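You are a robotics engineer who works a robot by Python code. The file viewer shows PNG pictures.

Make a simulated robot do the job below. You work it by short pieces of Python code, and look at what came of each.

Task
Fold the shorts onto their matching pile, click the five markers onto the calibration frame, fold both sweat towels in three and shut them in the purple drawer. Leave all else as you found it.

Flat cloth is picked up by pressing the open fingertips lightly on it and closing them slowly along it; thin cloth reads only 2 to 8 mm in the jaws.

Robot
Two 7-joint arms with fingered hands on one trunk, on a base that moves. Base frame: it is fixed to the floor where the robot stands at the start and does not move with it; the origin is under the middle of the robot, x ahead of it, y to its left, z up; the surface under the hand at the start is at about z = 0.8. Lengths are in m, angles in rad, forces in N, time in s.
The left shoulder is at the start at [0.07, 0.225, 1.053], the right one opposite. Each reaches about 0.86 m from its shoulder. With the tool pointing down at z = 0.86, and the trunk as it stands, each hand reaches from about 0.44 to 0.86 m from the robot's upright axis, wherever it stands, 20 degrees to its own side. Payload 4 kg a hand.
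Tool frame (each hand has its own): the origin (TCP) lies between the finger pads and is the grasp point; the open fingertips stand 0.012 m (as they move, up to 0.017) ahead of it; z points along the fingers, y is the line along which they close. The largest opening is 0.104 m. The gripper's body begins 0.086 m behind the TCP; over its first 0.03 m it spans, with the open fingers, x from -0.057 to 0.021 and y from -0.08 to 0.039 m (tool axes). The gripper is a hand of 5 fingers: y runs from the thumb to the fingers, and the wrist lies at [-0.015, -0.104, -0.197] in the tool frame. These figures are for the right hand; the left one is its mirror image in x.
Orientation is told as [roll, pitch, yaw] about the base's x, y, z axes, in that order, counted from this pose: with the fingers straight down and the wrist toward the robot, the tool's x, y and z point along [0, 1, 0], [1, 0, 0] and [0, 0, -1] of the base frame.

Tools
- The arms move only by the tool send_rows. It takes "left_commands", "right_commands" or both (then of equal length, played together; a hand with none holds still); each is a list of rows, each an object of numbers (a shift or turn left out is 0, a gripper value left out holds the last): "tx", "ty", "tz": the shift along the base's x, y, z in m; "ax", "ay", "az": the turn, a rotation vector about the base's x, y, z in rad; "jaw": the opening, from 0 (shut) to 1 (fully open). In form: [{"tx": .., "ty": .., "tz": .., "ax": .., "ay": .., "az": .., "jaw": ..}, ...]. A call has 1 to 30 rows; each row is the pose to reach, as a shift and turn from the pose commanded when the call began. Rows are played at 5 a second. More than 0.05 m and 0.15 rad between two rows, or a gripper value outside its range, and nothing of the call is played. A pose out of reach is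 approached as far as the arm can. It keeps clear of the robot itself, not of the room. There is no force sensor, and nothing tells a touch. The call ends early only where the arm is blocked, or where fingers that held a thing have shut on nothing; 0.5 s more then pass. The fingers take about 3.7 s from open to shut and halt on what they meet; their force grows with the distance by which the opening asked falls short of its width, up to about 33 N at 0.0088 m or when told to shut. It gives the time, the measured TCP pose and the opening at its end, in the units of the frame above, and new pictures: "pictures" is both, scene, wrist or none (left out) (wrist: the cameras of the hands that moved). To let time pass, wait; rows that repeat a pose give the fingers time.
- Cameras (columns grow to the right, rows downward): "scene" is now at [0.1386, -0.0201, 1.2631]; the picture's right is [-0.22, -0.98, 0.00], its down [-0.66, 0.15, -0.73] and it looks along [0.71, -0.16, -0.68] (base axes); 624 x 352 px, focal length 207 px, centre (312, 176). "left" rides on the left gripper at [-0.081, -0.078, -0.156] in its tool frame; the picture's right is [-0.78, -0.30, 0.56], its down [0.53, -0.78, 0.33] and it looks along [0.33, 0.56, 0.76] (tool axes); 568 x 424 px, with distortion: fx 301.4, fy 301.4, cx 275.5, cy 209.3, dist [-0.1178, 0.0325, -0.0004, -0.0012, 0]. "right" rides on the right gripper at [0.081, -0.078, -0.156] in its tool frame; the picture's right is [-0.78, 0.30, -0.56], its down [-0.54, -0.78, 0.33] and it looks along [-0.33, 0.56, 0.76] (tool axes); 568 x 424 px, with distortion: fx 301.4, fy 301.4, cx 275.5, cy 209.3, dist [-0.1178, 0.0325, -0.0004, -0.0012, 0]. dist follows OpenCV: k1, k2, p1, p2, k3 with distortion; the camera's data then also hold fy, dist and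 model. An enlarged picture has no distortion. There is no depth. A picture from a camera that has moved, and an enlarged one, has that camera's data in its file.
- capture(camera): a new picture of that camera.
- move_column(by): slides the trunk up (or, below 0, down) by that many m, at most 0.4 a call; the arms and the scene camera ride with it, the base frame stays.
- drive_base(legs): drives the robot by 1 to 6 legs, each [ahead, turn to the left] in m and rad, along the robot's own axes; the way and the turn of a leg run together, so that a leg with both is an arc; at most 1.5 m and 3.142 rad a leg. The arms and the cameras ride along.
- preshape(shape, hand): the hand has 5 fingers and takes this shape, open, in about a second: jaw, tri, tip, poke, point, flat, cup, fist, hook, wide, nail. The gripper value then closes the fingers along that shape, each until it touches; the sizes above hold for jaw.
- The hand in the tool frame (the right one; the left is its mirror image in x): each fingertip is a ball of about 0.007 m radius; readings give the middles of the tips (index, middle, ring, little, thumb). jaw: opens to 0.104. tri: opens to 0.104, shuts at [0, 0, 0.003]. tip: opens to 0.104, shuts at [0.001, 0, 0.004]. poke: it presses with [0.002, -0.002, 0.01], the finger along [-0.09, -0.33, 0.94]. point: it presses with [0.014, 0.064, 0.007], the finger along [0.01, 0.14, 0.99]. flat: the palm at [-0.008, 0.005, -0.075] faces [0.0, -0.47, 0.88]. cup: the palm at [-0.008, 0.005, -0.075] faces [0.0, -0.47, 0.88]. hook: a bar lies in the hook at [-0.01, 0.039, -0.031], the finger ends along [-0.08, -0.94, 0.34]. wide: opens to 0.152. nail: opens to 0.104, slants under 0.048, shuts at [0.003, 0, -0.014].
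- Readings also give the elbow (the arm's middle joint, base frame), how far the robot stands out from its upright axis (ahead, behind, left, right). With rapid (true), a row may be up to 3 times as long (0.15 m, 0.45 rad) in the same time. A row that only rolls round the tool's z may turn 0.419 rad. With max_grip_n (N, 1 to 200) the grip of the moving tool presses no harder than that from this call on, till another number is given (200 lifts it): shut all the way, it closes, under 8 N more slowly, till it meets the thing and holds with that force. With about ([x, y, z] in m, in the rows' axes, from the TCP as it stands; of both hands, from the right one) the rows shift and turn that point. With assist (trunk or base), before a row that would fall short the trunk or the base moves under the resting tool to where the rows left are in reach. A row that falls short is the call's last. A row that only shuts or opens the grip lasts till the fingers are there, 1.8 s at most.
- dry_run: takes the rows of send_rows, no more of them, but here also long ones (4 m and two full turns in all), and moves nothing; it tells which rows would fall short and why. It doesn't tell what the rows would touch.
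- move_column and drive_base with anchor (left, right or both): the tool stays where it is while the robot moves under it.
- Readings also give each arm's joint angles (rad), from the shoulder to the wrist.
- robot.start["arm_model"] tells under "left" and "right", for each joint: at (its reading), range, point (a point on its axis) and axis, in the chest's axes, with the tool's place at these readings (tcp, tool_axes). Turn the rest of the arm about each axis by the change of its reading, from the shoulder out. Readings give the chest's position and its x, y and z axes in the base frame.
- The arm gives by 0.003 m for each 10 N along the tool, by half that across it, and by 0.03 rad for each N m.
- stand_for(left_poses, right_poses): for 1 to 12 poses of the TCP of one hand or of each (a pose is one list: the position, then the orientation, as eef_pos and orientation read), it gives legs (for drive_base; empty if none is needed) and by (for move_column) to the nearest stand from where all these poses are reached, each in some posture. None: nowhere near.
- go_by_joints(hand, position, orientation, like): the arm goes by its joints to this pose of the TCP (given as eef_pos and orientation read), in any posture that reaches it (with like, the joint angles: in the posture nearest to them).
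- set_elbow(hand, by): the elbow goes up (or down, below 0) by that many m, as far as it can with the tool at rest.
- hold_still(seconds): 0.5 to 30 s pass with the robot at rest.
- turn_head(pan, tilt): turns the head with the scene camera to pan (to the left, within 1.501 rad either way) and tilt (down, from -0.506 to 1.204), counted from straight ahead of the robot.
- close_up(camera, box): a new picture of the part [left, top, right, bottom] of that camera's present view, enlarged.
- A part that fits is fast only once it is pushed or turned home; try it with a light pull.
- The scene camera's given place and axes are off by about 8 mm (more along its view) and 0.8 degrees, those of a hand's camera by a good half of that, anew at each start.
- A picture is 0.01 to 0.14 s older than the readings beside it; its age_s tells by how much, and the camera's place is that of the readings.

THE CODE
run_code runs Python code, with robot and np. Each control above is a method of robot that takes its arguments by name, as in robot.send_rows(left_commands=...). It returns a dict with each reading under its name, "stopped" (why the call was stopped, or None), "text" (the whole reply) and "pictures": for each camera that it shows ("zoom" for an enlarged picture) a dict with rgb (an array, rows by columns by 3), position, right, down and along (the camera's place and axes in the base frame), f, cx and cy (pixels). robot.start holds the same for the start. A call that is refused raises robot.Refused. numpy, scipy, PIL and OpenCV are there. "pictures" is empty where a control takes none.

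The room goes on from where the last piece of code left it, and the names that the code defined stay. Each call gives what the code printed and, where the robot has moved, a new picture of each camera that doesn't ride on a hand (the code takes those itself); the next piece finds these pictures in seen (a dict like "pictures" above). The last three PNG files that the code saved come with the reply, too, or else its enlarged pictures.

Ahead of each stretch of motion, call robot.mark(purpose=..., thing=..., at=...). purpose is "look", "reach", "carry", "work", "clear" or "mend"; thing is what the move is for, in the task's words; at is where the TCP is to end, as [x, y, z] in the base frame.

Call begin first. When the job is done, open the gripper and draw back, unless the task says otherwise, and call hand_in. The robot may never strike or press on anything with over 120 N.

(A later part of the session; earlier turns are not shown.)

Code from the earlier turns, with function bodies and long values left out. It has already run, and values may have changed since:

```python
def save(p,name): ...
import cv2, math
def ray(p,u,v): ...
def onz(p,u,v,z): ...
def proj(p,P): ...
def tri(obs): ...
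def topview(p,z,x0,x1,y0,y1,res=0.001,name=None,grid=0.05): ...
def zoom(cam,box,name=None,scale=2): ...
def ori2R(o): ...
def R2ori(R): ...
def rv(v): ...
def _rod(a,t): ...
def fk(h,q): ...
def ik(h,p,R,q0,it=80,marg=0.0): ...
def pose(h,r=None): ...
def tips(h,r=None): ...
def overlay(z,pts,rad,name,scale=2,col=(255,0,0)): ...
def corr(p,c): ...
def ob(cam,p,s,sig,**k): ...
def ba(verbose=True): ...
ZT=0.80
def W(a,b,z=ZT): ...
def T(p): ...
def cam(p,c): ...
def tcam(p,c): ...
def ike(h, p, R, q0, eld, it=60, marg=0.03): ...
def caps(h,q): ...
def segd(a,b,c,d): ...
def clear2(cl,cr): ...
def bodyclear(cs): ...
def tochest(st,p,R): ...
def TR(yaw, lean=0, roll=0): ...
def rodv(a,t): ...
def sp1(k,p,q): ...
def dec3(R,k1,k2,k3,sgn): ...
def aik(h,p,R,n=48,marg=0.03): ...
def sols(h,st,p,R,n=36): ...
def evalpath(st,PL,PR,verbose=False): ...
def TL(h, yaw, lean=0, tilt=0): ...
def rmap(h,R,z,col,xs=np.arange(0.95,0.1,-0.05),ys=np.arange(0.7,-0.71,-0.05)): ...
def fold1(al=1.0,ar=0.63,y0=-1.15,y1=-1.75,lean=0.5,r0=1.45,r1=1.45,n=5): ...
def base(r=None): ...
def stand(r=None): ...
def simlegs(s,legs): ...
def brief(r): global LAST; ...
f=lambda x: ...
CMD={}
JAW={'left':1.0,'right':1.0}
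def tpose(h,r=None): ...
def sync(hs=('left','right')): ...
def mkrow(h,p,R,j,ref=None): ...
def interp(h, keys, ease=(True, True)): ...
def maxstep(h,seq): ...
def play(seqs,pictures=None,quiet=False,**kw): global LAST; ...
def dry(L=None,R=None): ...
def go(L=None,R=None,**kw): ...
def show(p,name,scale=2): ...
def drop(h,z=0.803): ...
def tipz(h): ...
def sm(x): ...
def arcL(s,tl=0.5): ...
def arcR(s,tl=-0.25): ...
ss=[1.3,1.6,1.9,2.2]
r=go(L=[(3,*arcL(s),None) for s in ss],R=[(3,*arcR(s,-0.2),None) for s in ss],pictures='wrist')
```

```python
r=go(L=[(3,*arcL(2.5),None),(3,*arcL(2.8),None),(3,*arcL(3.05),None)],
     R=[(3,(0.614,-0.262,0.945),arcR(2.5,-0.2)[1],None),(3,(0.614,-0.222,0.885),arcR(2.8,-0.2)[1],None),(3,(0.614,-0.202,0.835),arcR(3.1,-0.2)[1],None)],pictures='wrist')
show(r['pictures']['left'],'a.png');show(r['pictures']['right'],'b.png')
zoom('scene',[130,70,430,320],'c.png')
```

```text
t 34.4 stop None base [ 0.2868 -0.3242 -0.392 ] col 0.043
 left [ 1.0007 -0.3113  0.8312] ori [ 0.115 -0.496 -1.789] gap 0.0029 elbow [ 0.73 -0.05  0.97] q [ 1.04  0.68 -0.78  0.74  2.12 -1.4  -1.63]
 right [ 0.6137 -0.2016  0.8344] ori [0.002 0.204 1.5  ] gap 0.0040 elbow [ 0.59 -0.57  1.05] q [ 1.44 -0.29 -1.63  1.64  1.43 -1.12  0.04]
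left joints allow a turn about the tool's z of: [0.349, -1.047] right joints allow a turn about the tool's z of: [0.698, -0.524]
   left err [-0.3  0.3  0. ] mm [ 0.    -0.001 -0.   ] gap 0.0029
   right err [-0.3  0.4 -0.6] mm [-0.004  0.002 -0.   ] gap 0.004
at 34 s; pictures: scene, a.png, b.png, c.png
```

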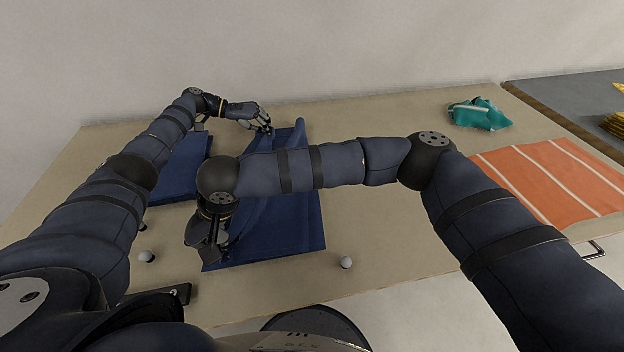

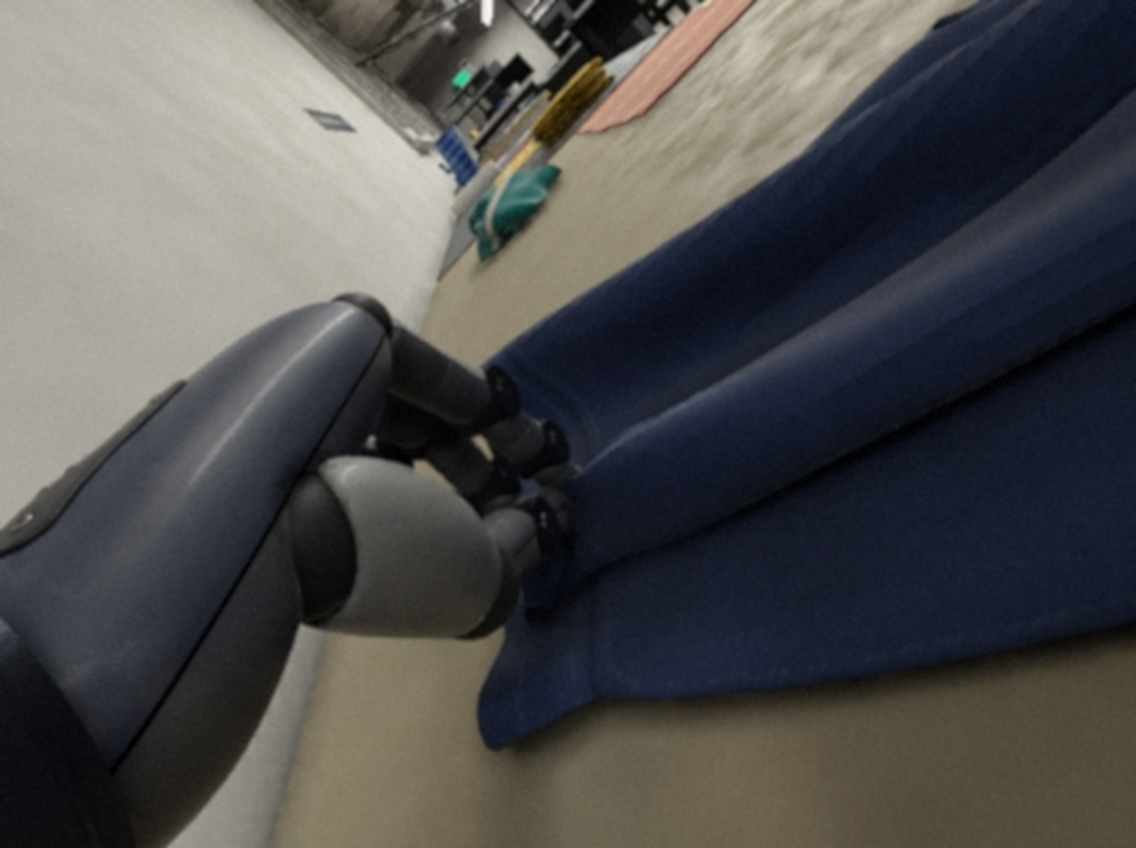

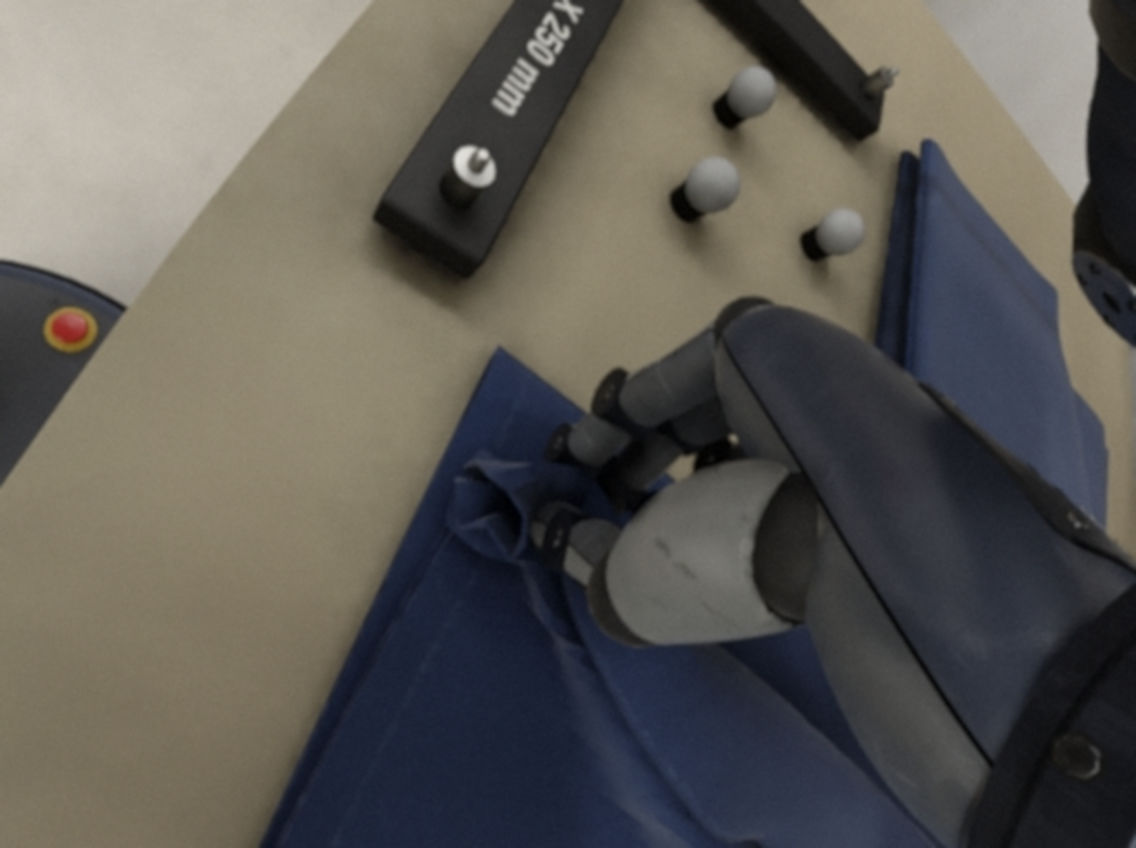

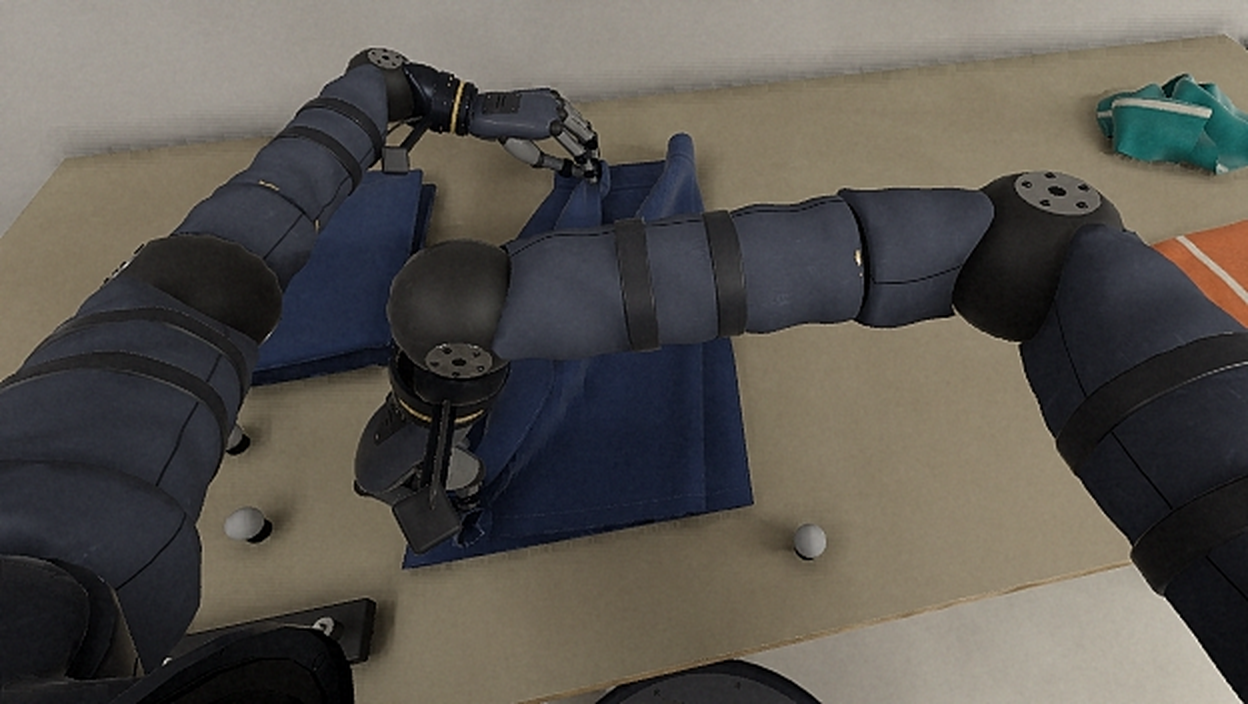

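```python
robot.mark(purpose='clear',thing='shorts',at=W(0.62,-0.3,0.93).tolist())
RLe=CMD['left'][1]
dry([((1.001,-0.255,0.83),RLe),((1.0,-0.26,0.88),RLe)],[((0.616,-0.145,0.826),TL('right',1.45,0,0.1)),((0.616,-0.16,0.88),TL('right',1.4,0,0.1))])
r=go(L=[(3,(1.001,-0.305,0.828),None,0.12),(3,(1.001,-0.3,0.828),None,0.3),(6,(1.001,-0.255,0.83),None,0.35),(4,(0.995,-0.255,0.885),None,None)],
     R=[(3,(0.615,-0.196,0.825),TL('right',1.5,0,-0.1),0.15),(3,(0.616,-0.19,0.824),TL('right',1.5,0,0),0.35),(6,(0.616,-0.145,0.826),TL('right',1.45,0,0.1),0.45),(4,(0.616,-0.165,0.89),TL('right',1.4,0,0.1),None)],pictures='wrist')
show(r['pictures']['left'],'a.png');show(r['pictures']['right'],'b.png')
zoom('scene',[130,70,430,320],'c.png')
```

```text
every row is in reach
left fingertips at the last pose, as now bent (base frame): [[0.905, -0.484, 0.881], [0.927, -0.484, 0.883], [0.941, -0.488, 0.885], [0.955, -0.489, 0.898], [0.915, -0.477, 0.885]]
right fingertips at the last pose, as now bent (base frame): [[0.565, -0.276, 0.877], [0.579, -0.287, 0.878], [0.592, -0.297, 0.881], [0.607, -0.303, 0.893], [0.564, -0.289, 0.881]]
t 38.2 stop None base [ 0.2868 -0.3242 -0.392 ] col 0.041
 left [ 0.9952 -0.2544  0.8846] ori [ 0.115 -0.494 -1.787] gap 0.0356 elbow [ 0.72 -0.01  0.99] q [ 1.05  0.82 -0.71  0.85  2.14 -1.49 -1.54]
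 right [ 0.6161 -0.1643  0.8897] ori [ 0.002 -0.101  1.404] gap 0.0461 elbow [ 0.59 -0.6   1.04] q [ 1.4  -0.22 -1.52  1.76  1.28 -0.96  0.21]
left joints allow a turn about the tool's z of: [0.524, -4.189] right joints allow a turn about the tool's z of: [0.873, -0.698]
   left err [ 0.2  0.6 -0.4] mm [ 0.002 -0.001  0.002] gap 0.0356
   right err [ 0.1  0.7 -0.3] mm [0.001 0.002 0.004] gap 0.0461
at 38 s; pictures: scene, a.png, b.png, c.png
```

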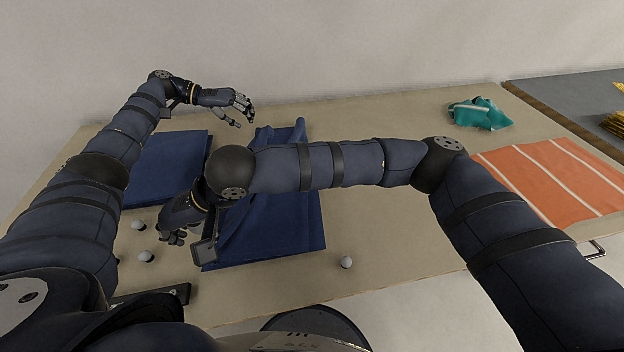

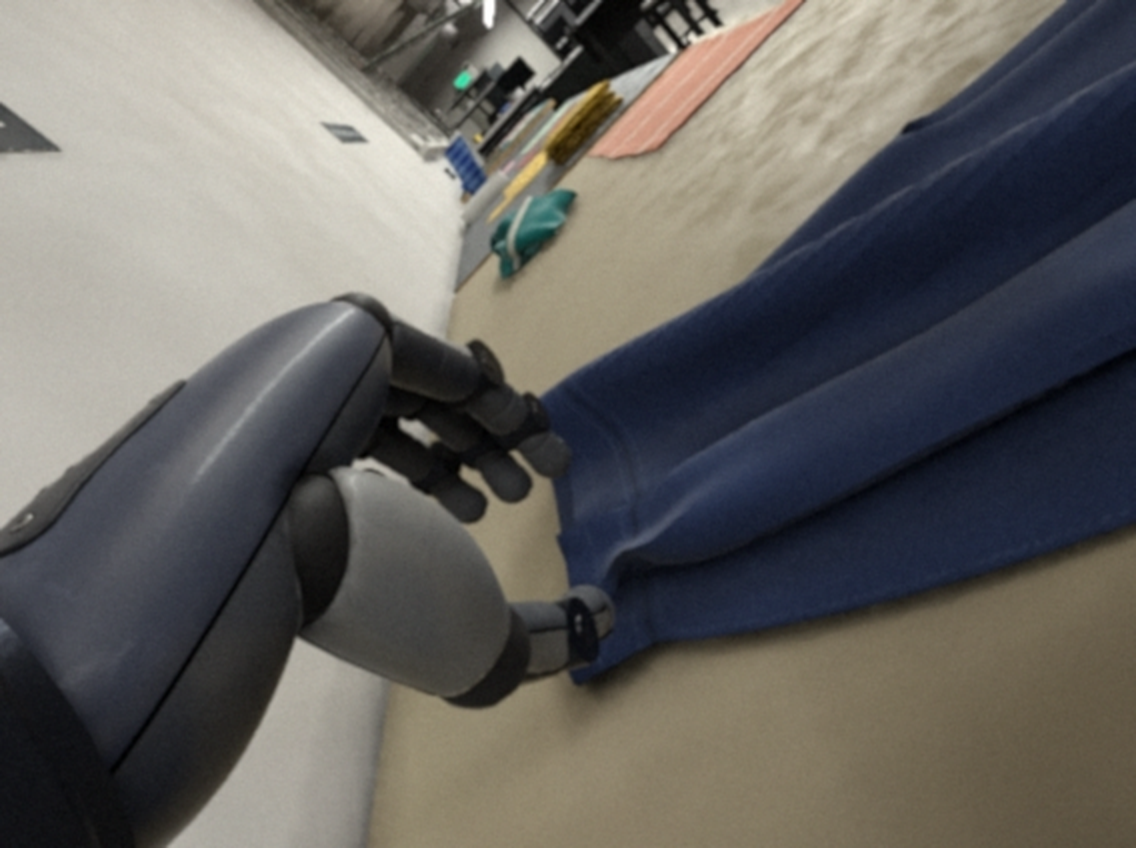

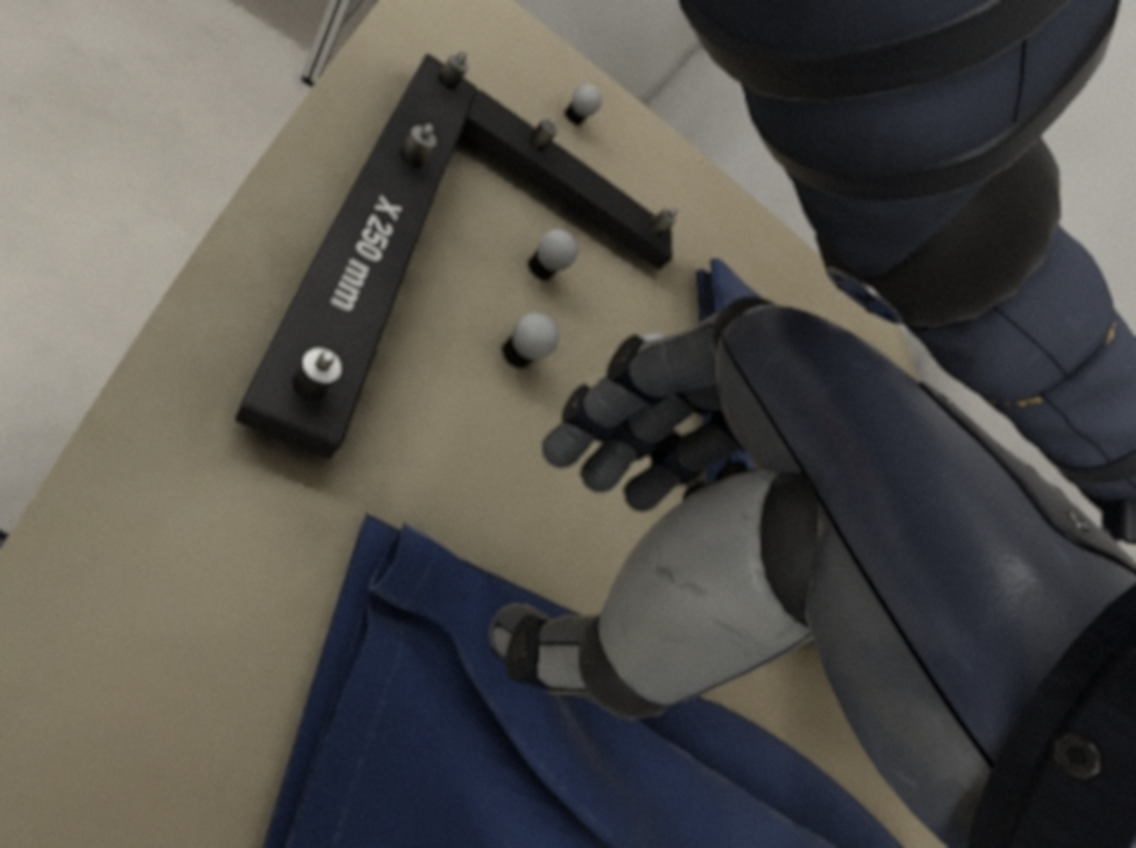

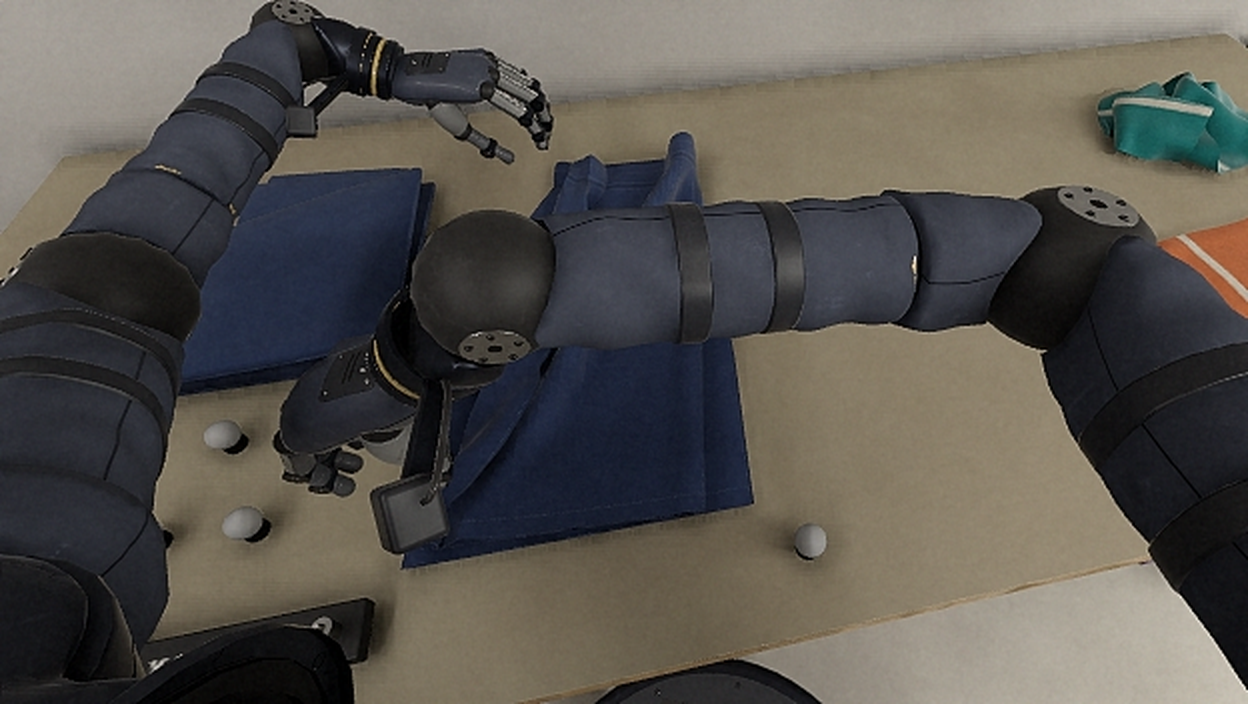

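```python
robot.mark(purpose='clear',thing='shorts',at=W(0.7,-0.56,0.92).tolist())
r=go(R=[(5,(0.64,-0.3,0.93),TL('right',1.3),None),(8,(0.7,-0.56,0.92),TL('right',1.1),None)],pictures='both')
Zs1=zoom('scene',[170,90,370,300],'a.png')
topview(tcam(Zs1,'scene'),0.81,0.5,1.15,-0.6,0.0,0.0007,'b.png',0.05)
show(r['pictures']['right'],'c.png')
```

```text
t 41.3 stop None base [ 0.2868 -0.3242 -0.392 ] col 0.041
 left [ 0.9951 -0.2547  0.8845] ori [ 0.115 -0.494 -1.789] gap 0.0356 elbow [ 0.72 -0.01  0.99] q [ 1.06  0.82 -0.74  0.85  2.16 -1.48 -1.54]
 right [ 0.7    -0.5601  0.9197] ori [0.002 0.002 1.103] gap 0.0461 elbow [ 0.43 -0.85  1.06] q [ 1.43  0.73 -1.32  1.87  1.76 -1.15 -0.4 ]
right joints allow a turn about the tool's z of: [3.665, -2.793]
   right err [ 0.  -0.1 -0.3] mm [-0.001  0.003  0.003] gap 0.0461
at 41 s; pictures: scene, a.png, b.png, c.png
```

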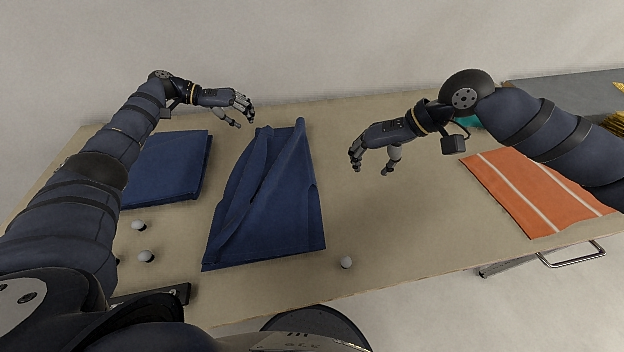

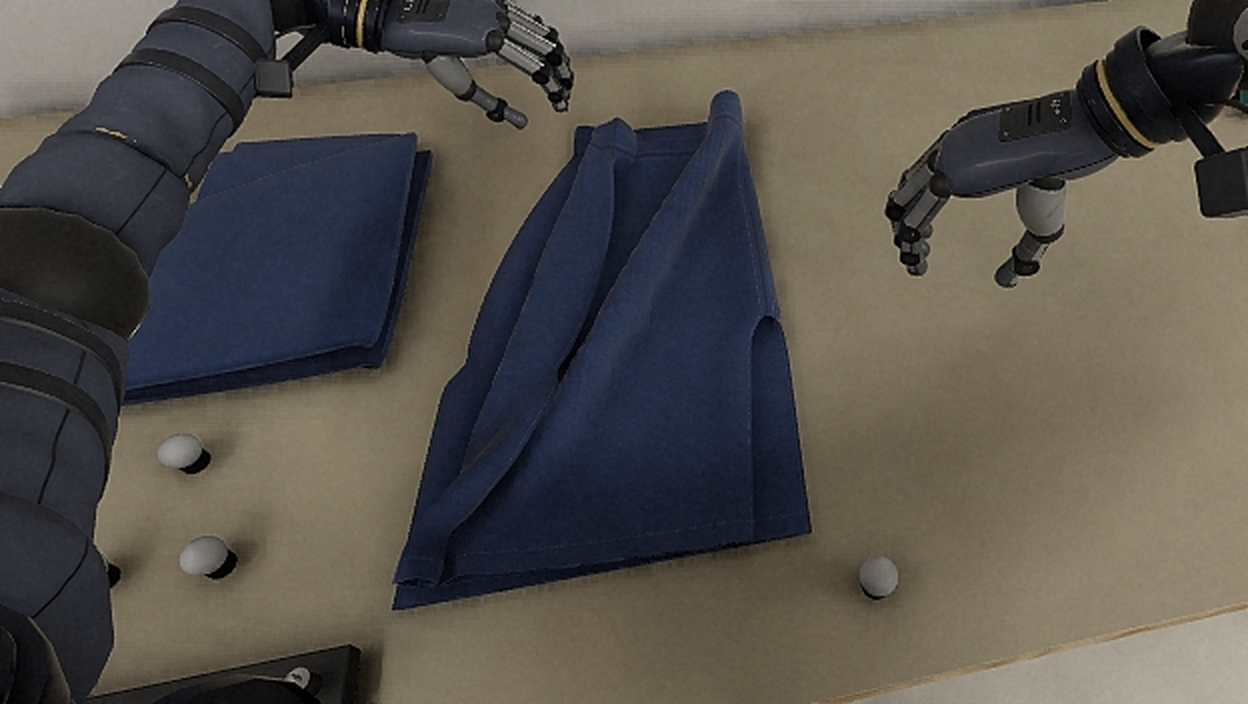

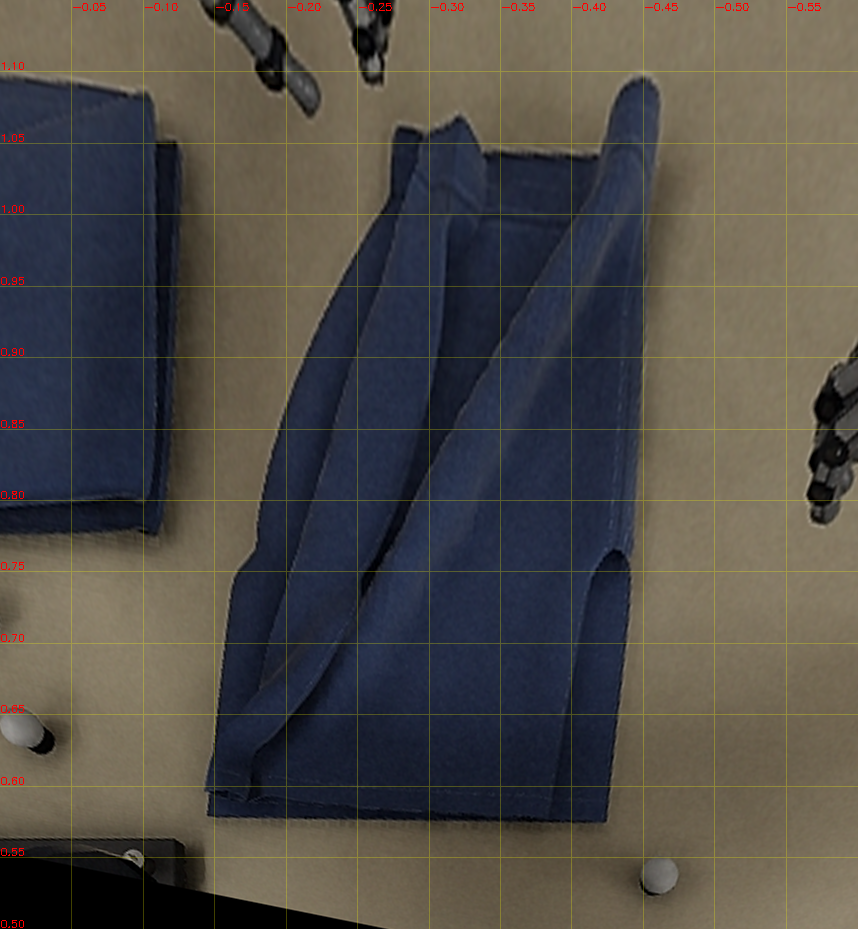

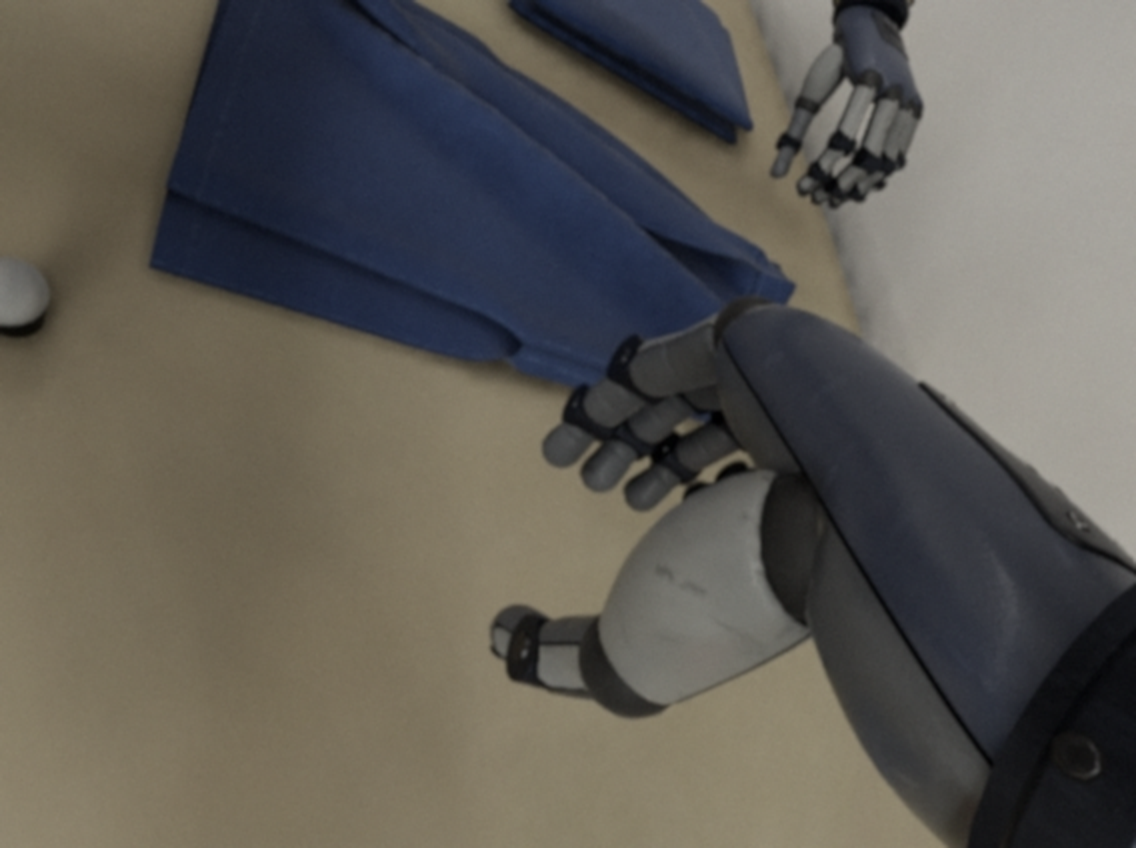

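```python
def tipT(h,j,which='f'):
    sx=1 if h=='right' else -1; y=0.0075+0.052*j
    return {'f':np.array([-0.003*sx,y,0.004]),'i':np.array([0.006*sx,y,0.004]),'m':np.array([-0.011*sx,y,0.004]),'t':np.array([0,-y,0.003])}[which]
def at_tip(h,R,j,a,b,hgt,which='f'):
    return np.array([a,b,ZT+hgt+0.007])-R@tipT(h,j,which)
Rs_=TL('left',-1.8,0,-0.4); j=0.55
p0=at_tip('left',Rs_,j,0.89,-0.325,0.045);p1=at_tip('left',Rs_,j,0.89,-0.322,0.0062);p2=at_tip('left',Rs_,j,0.925,-0.185,0.0062);p3=p2+[0,0.01,0.05]
dry([(p,Rs_) for p in(p0,p1,p2,p3)])
robot.mark(purpose='mend',thing='shorts',at=W(*p2).tolist())
r=go(L=[(8,p0,Rs_,j),(3,p1,None,None)],pictures='wrist'); print(tipz('left'))
show(r['pictures']['left'],'a.png');zoom('scene',[170,90,370,300],'b.png')
```

```text
every row is in reach
left fingertips at the last pose, as now bent (base frame): [[0.86, -0.361, 0.868], [0.875, -0.369, 0.868], [0.89, -0.377, 0.871], [0.9, -0.391, 0.881], [0.886, -0.322, 0.888]]
t 44.1 stop None base [ 0.2868 -0.3242 -0.392 ] col 0.040
 left [ 0.8936 -0.2901  0.8306] ori [-0.002  0.396 -1.801] gap 0.0562 elbow [ 0.74 -0.02  1.02] q [ 1.22  0.82 -1.17  1.51  1.5  -1.52 -0.77]
 right [ 0.6999 -0.5595  0.92  ] ori [0.    0.003 1.103] gap 0.0461 elbow [ 0.43 -0.85  1.06] q [ 1.43  0.73 -1.32  1.87  1.76 -1.16 -0.4 ]
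left joints allow a turn about the tool's z of: [2.269, -3.665]
   left err [-0.7  0.4 -0.3] mm [-0.003  0.003 -0.   ] gap 0.0562
[ 6.   5.7  9.7 19.6 35.6]
at 44 s; pictures: scene, a.png, b.png
```

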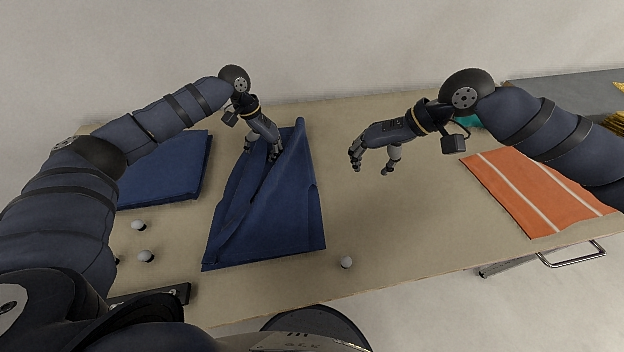

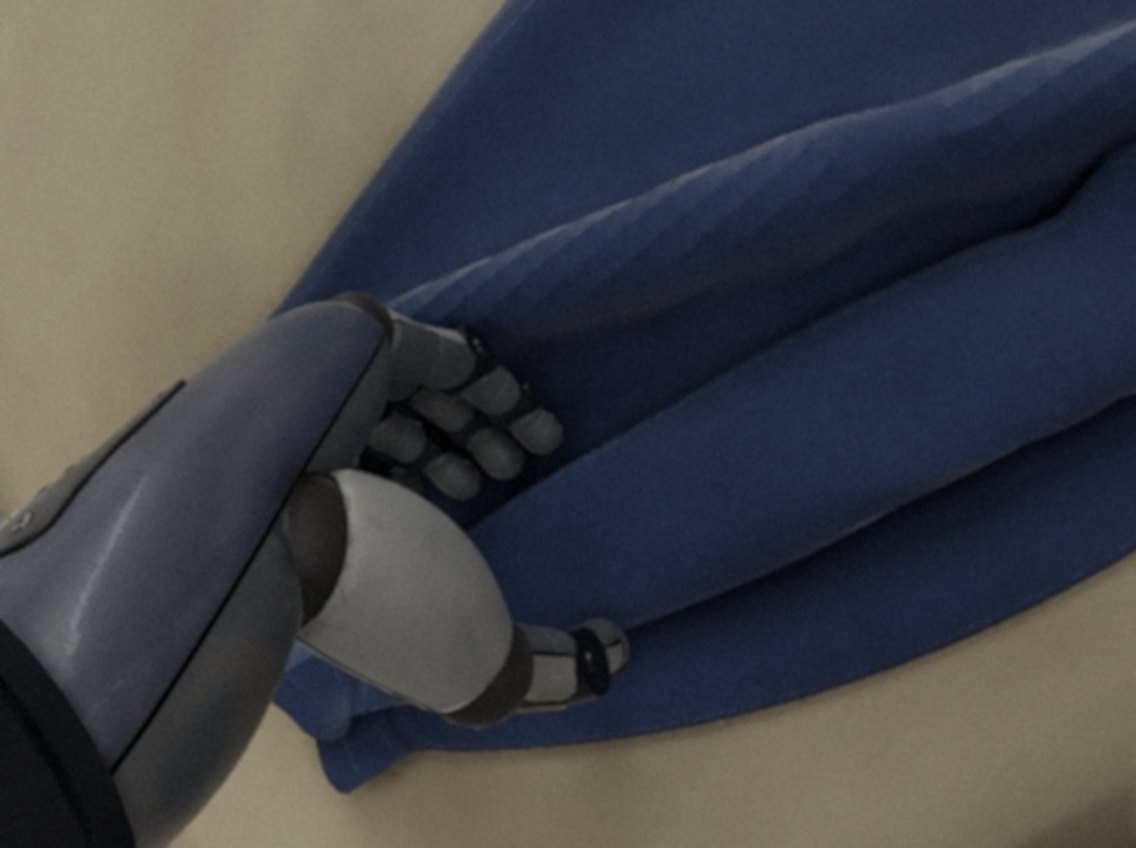

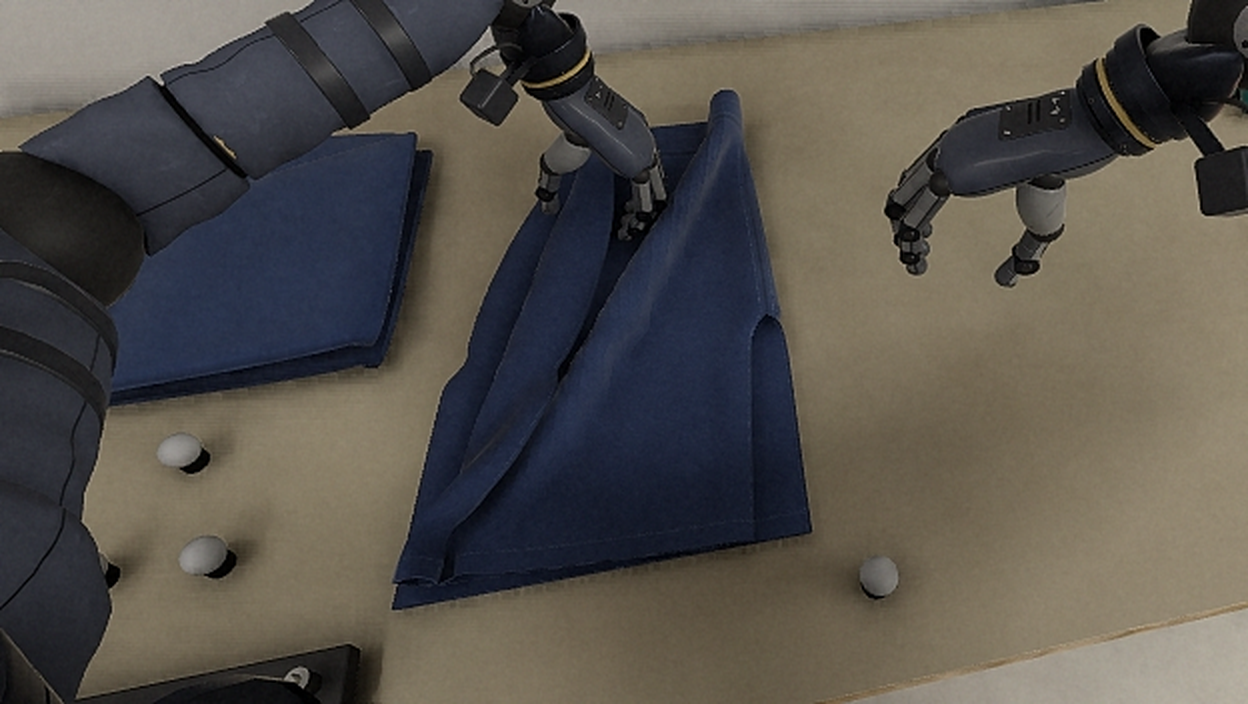

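```python
r=go(L=[(14,p2,None,None)],pictures='wrist'); print(tipz('left'))
show(r['pictures']['left'],'a.png');zoom('scene',[170,90,370,300],'b.png')
```

```text
t 47.4 stop None base [ 0.2868 -0.3242 -0.392 ] col 0.041
 left [ 0.9294 -0.1537  0.8312] ori [-0.002  0.394 -1.801] gap 0.0562 elbow [0.7  0.05 1.03] q [ 1.18  1.05 -1.12  1.42  1.59 -1.53 -1.09]
 right [ 0.6999 -0.5596  0.9199] ori [0.    0.003 1.103] gap 0.0461 elbow [ 0.43 -0.85  1.06] q [ 1.43  0.73 -1.32  1.87  1.76 -1.15 -0.4 ]
left joints allow a turn about the tool's z of: [2.094, -2.443]
   left err [ 0.1 -0.3  0.3] mm [-0.005  0.003 -0.   ] gap 0.0562
[ 6.8  6.4 10.3 20.3 36.1]
at 47 s; pictures: scene, a.png, b.png
```

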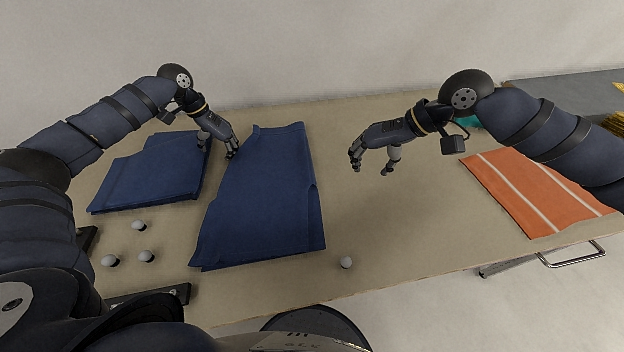

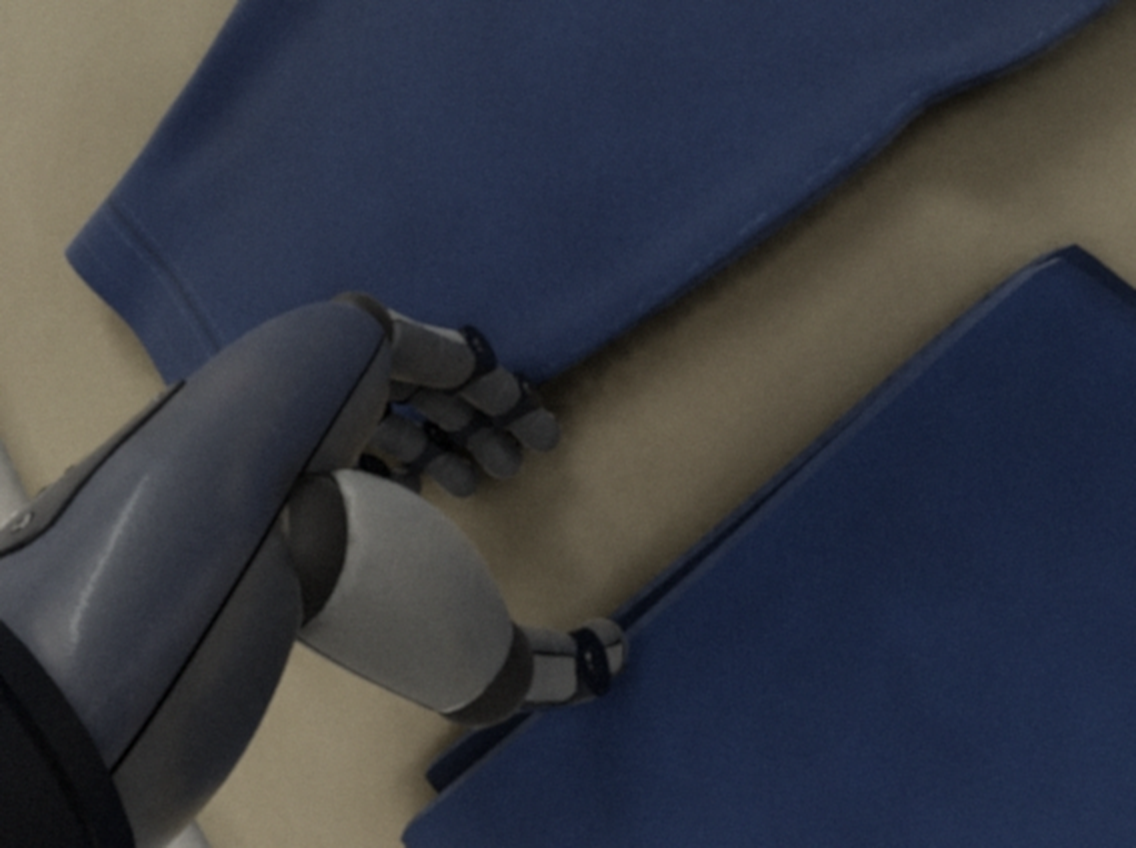

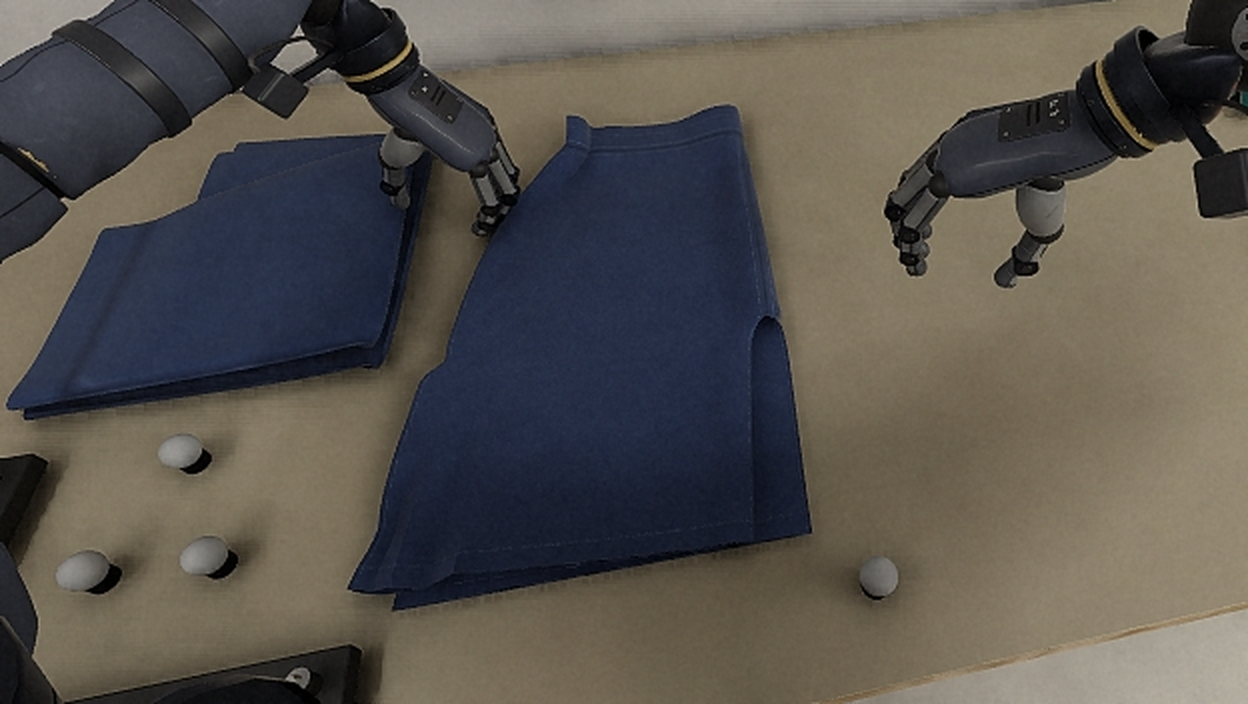

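```python
Zs1=zoom('scene',[170,90,370,300]); tc=tcam(Zs1,'scene')
print([onz(tc,u/2,v/2,z) for u,v,z in[(620,126,0.807),(660,125,0.807),(568,117,0.82),(738,106,0.822),(777,317,0.806),(812,532,0.802),(348,590,0.803)]])
Rw=TL('left',0,0,-0.07); j=0.6
pw=at_tip('left',Rw,j,1.06,-0.338,0.03); print(pw)
robot.mark(purpose='reach',thing='shorts',at=W(*(pw-[0,0,0.03])).tolist())
r=go(L=[(4,(0.94,-0.17,0.88),TL('left',-1.5,0,-0.3),None),(11,pw+[0,0,0.025],Rw,j),(2,pw,None,None)],pictures='wrist'); print(tipz('left'))
overlay(cam(r['pictures']['left'],'left'),drop('left',0.805),0.004,'a.png');zoom('scene',[220,80,340,180],'b.png')
```

```text
[array([ 1.056 , -0.3244,  0.807 ]), array([ 1.0492, -0.3681,  0.807 ]), array([ 1.0654, -0.2707,  0.82  ]), array([ 1.0463, -0.4559,  0.822 ]), array([ 0.7647, -0.4404,  0.806 ]), array([ 0.5772, -0.4259,  0.802 ]), array([ 0.6   , -0.1116,  0.803 ])]
[ 1.0217 -0.341   0.8437]
t 52.0 stop None base [ 0.2868 -0.3242 -0.392 ] col 0.041
 left [ 1.0218 -0.341   0.8432] ori [ 0.003  0.072 -0.003] gap 0.0623 elbow [ 0.75 -0.07  1.02] q [ 1.25  0.65 -1.18  1.34  0.79 -1.39  1.02]
 right [ 0.7001 -0.5597  0.9199] ori [0.    0.003 1.103] gap 0.0461 elbow [ 0.43 -0.85  1.06] q [ 1.43  0.73 -1.32  1.87  1.76 -1.15 -0.4 ]
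left joints allow a turn about the tool's z of: [1.745, -1.396]
   left err [ 0.1  0.  -0.5] mm [ 0.003  0.002 -0.003] gap 0.0623
[29.6 29.4 33.3 45.  35.7]
at 52 s; pictures: scene, a.png, b.png
```

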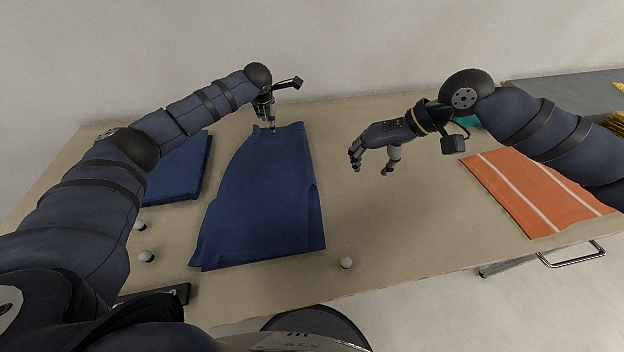

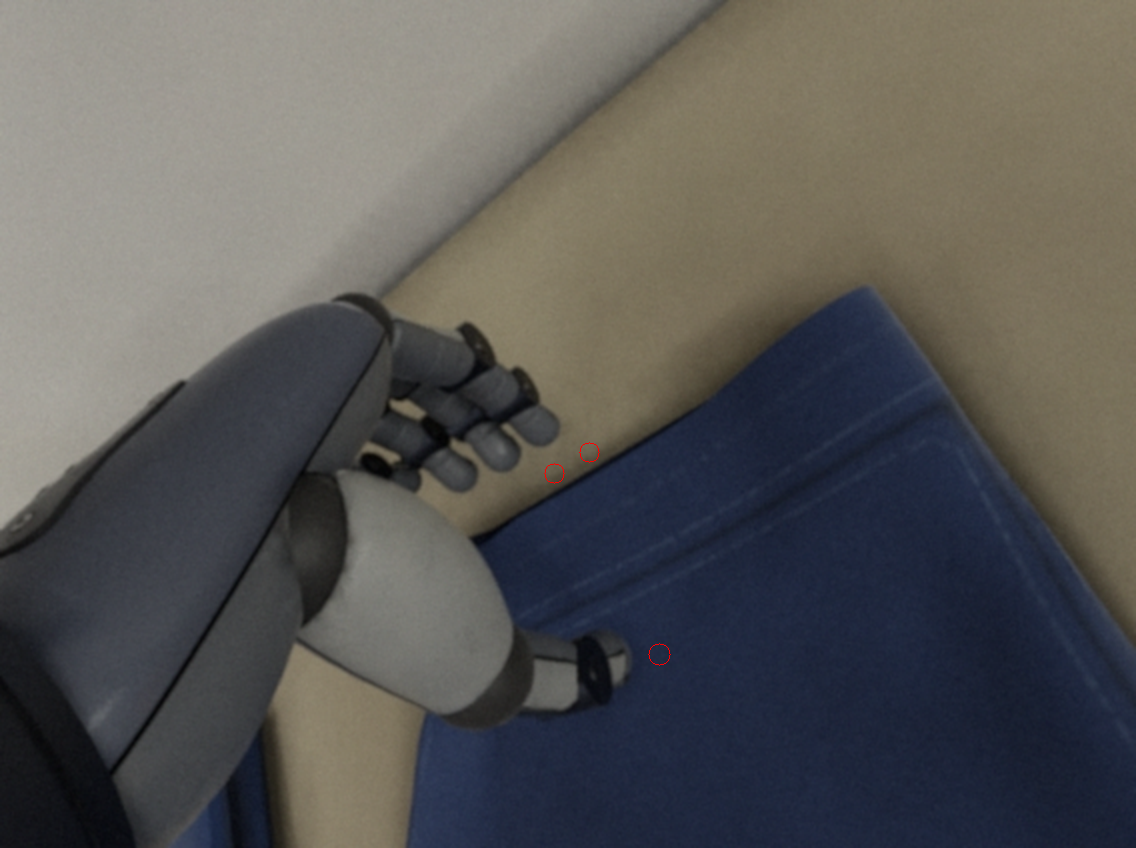

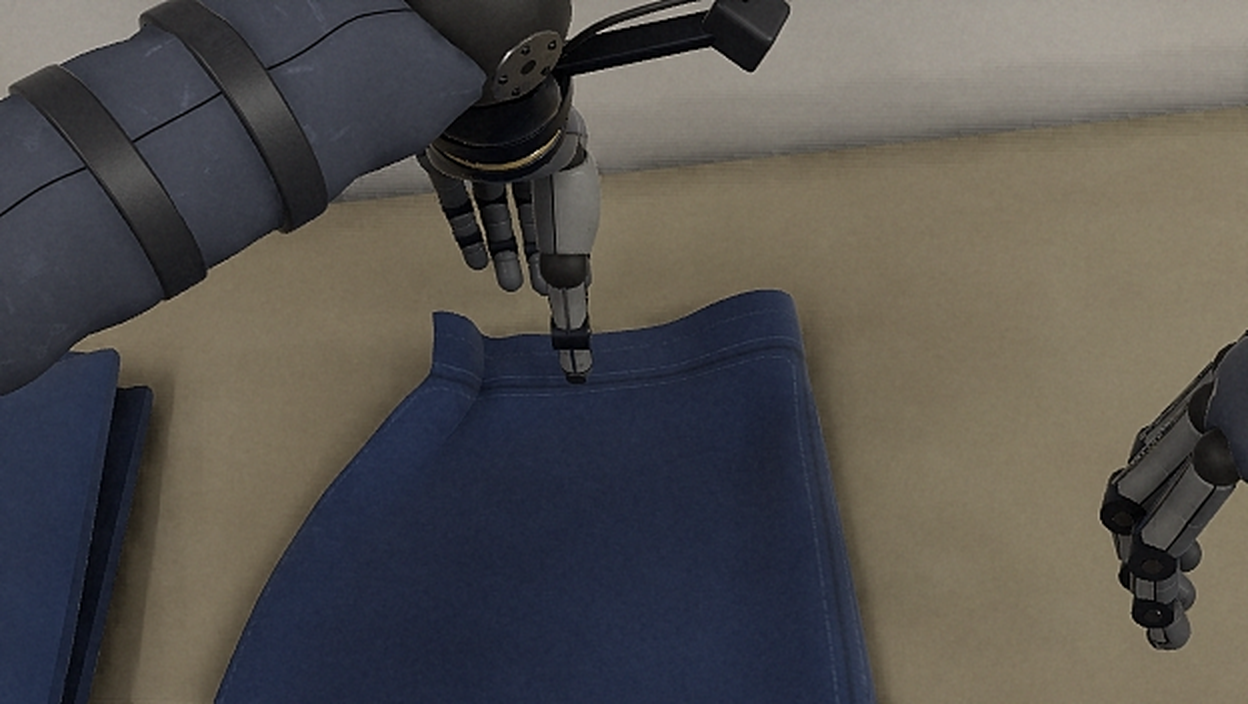

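```python
print(CMD['left'][0],JAW)
r=go(L=[(5,at_tip('left',Rw,j,1.063,-0.338,-0.001),None,None)],pictures='wrist'); print(tipz('left'))
show(r['pictures']['left'],'a.png')
```

```text
[ 1.0217 -0.341   0.8437] {'left': 0.6, 'right': 0.45}
t 53.2 stop None base [ 0.2868 -0.3242 -0.392 ] col 0.041
 left [ 1.0247 -0.3408  0.8142] ori [ 0.002  0.068 -0.003] gap 0.0623 elbow [ 0.75 -0.08  1.  ] q [ 1.21  0.64 -1.19  1.3   0.76 -1.33  1.03]
 right [ 0.6996 -0.5597  0.9201] ori [0.    0.003 1.103] gap 0.0461 elbow [ 0.43 -0.85  1.06] q [ 1.43  0.73 -1.32  1.87  1.76 -1.15 -0.4 ]
left joints allow a turn about the tool's z of: [1.571, -1.222]
   left err [0.  0.2 1.5] mm [ 0.002 -0.002 -0.003] gap 0.0623
[ 0.7  0.5  4.5 16.1  6.6]
at 53 s; pictures: scene, a.png
```

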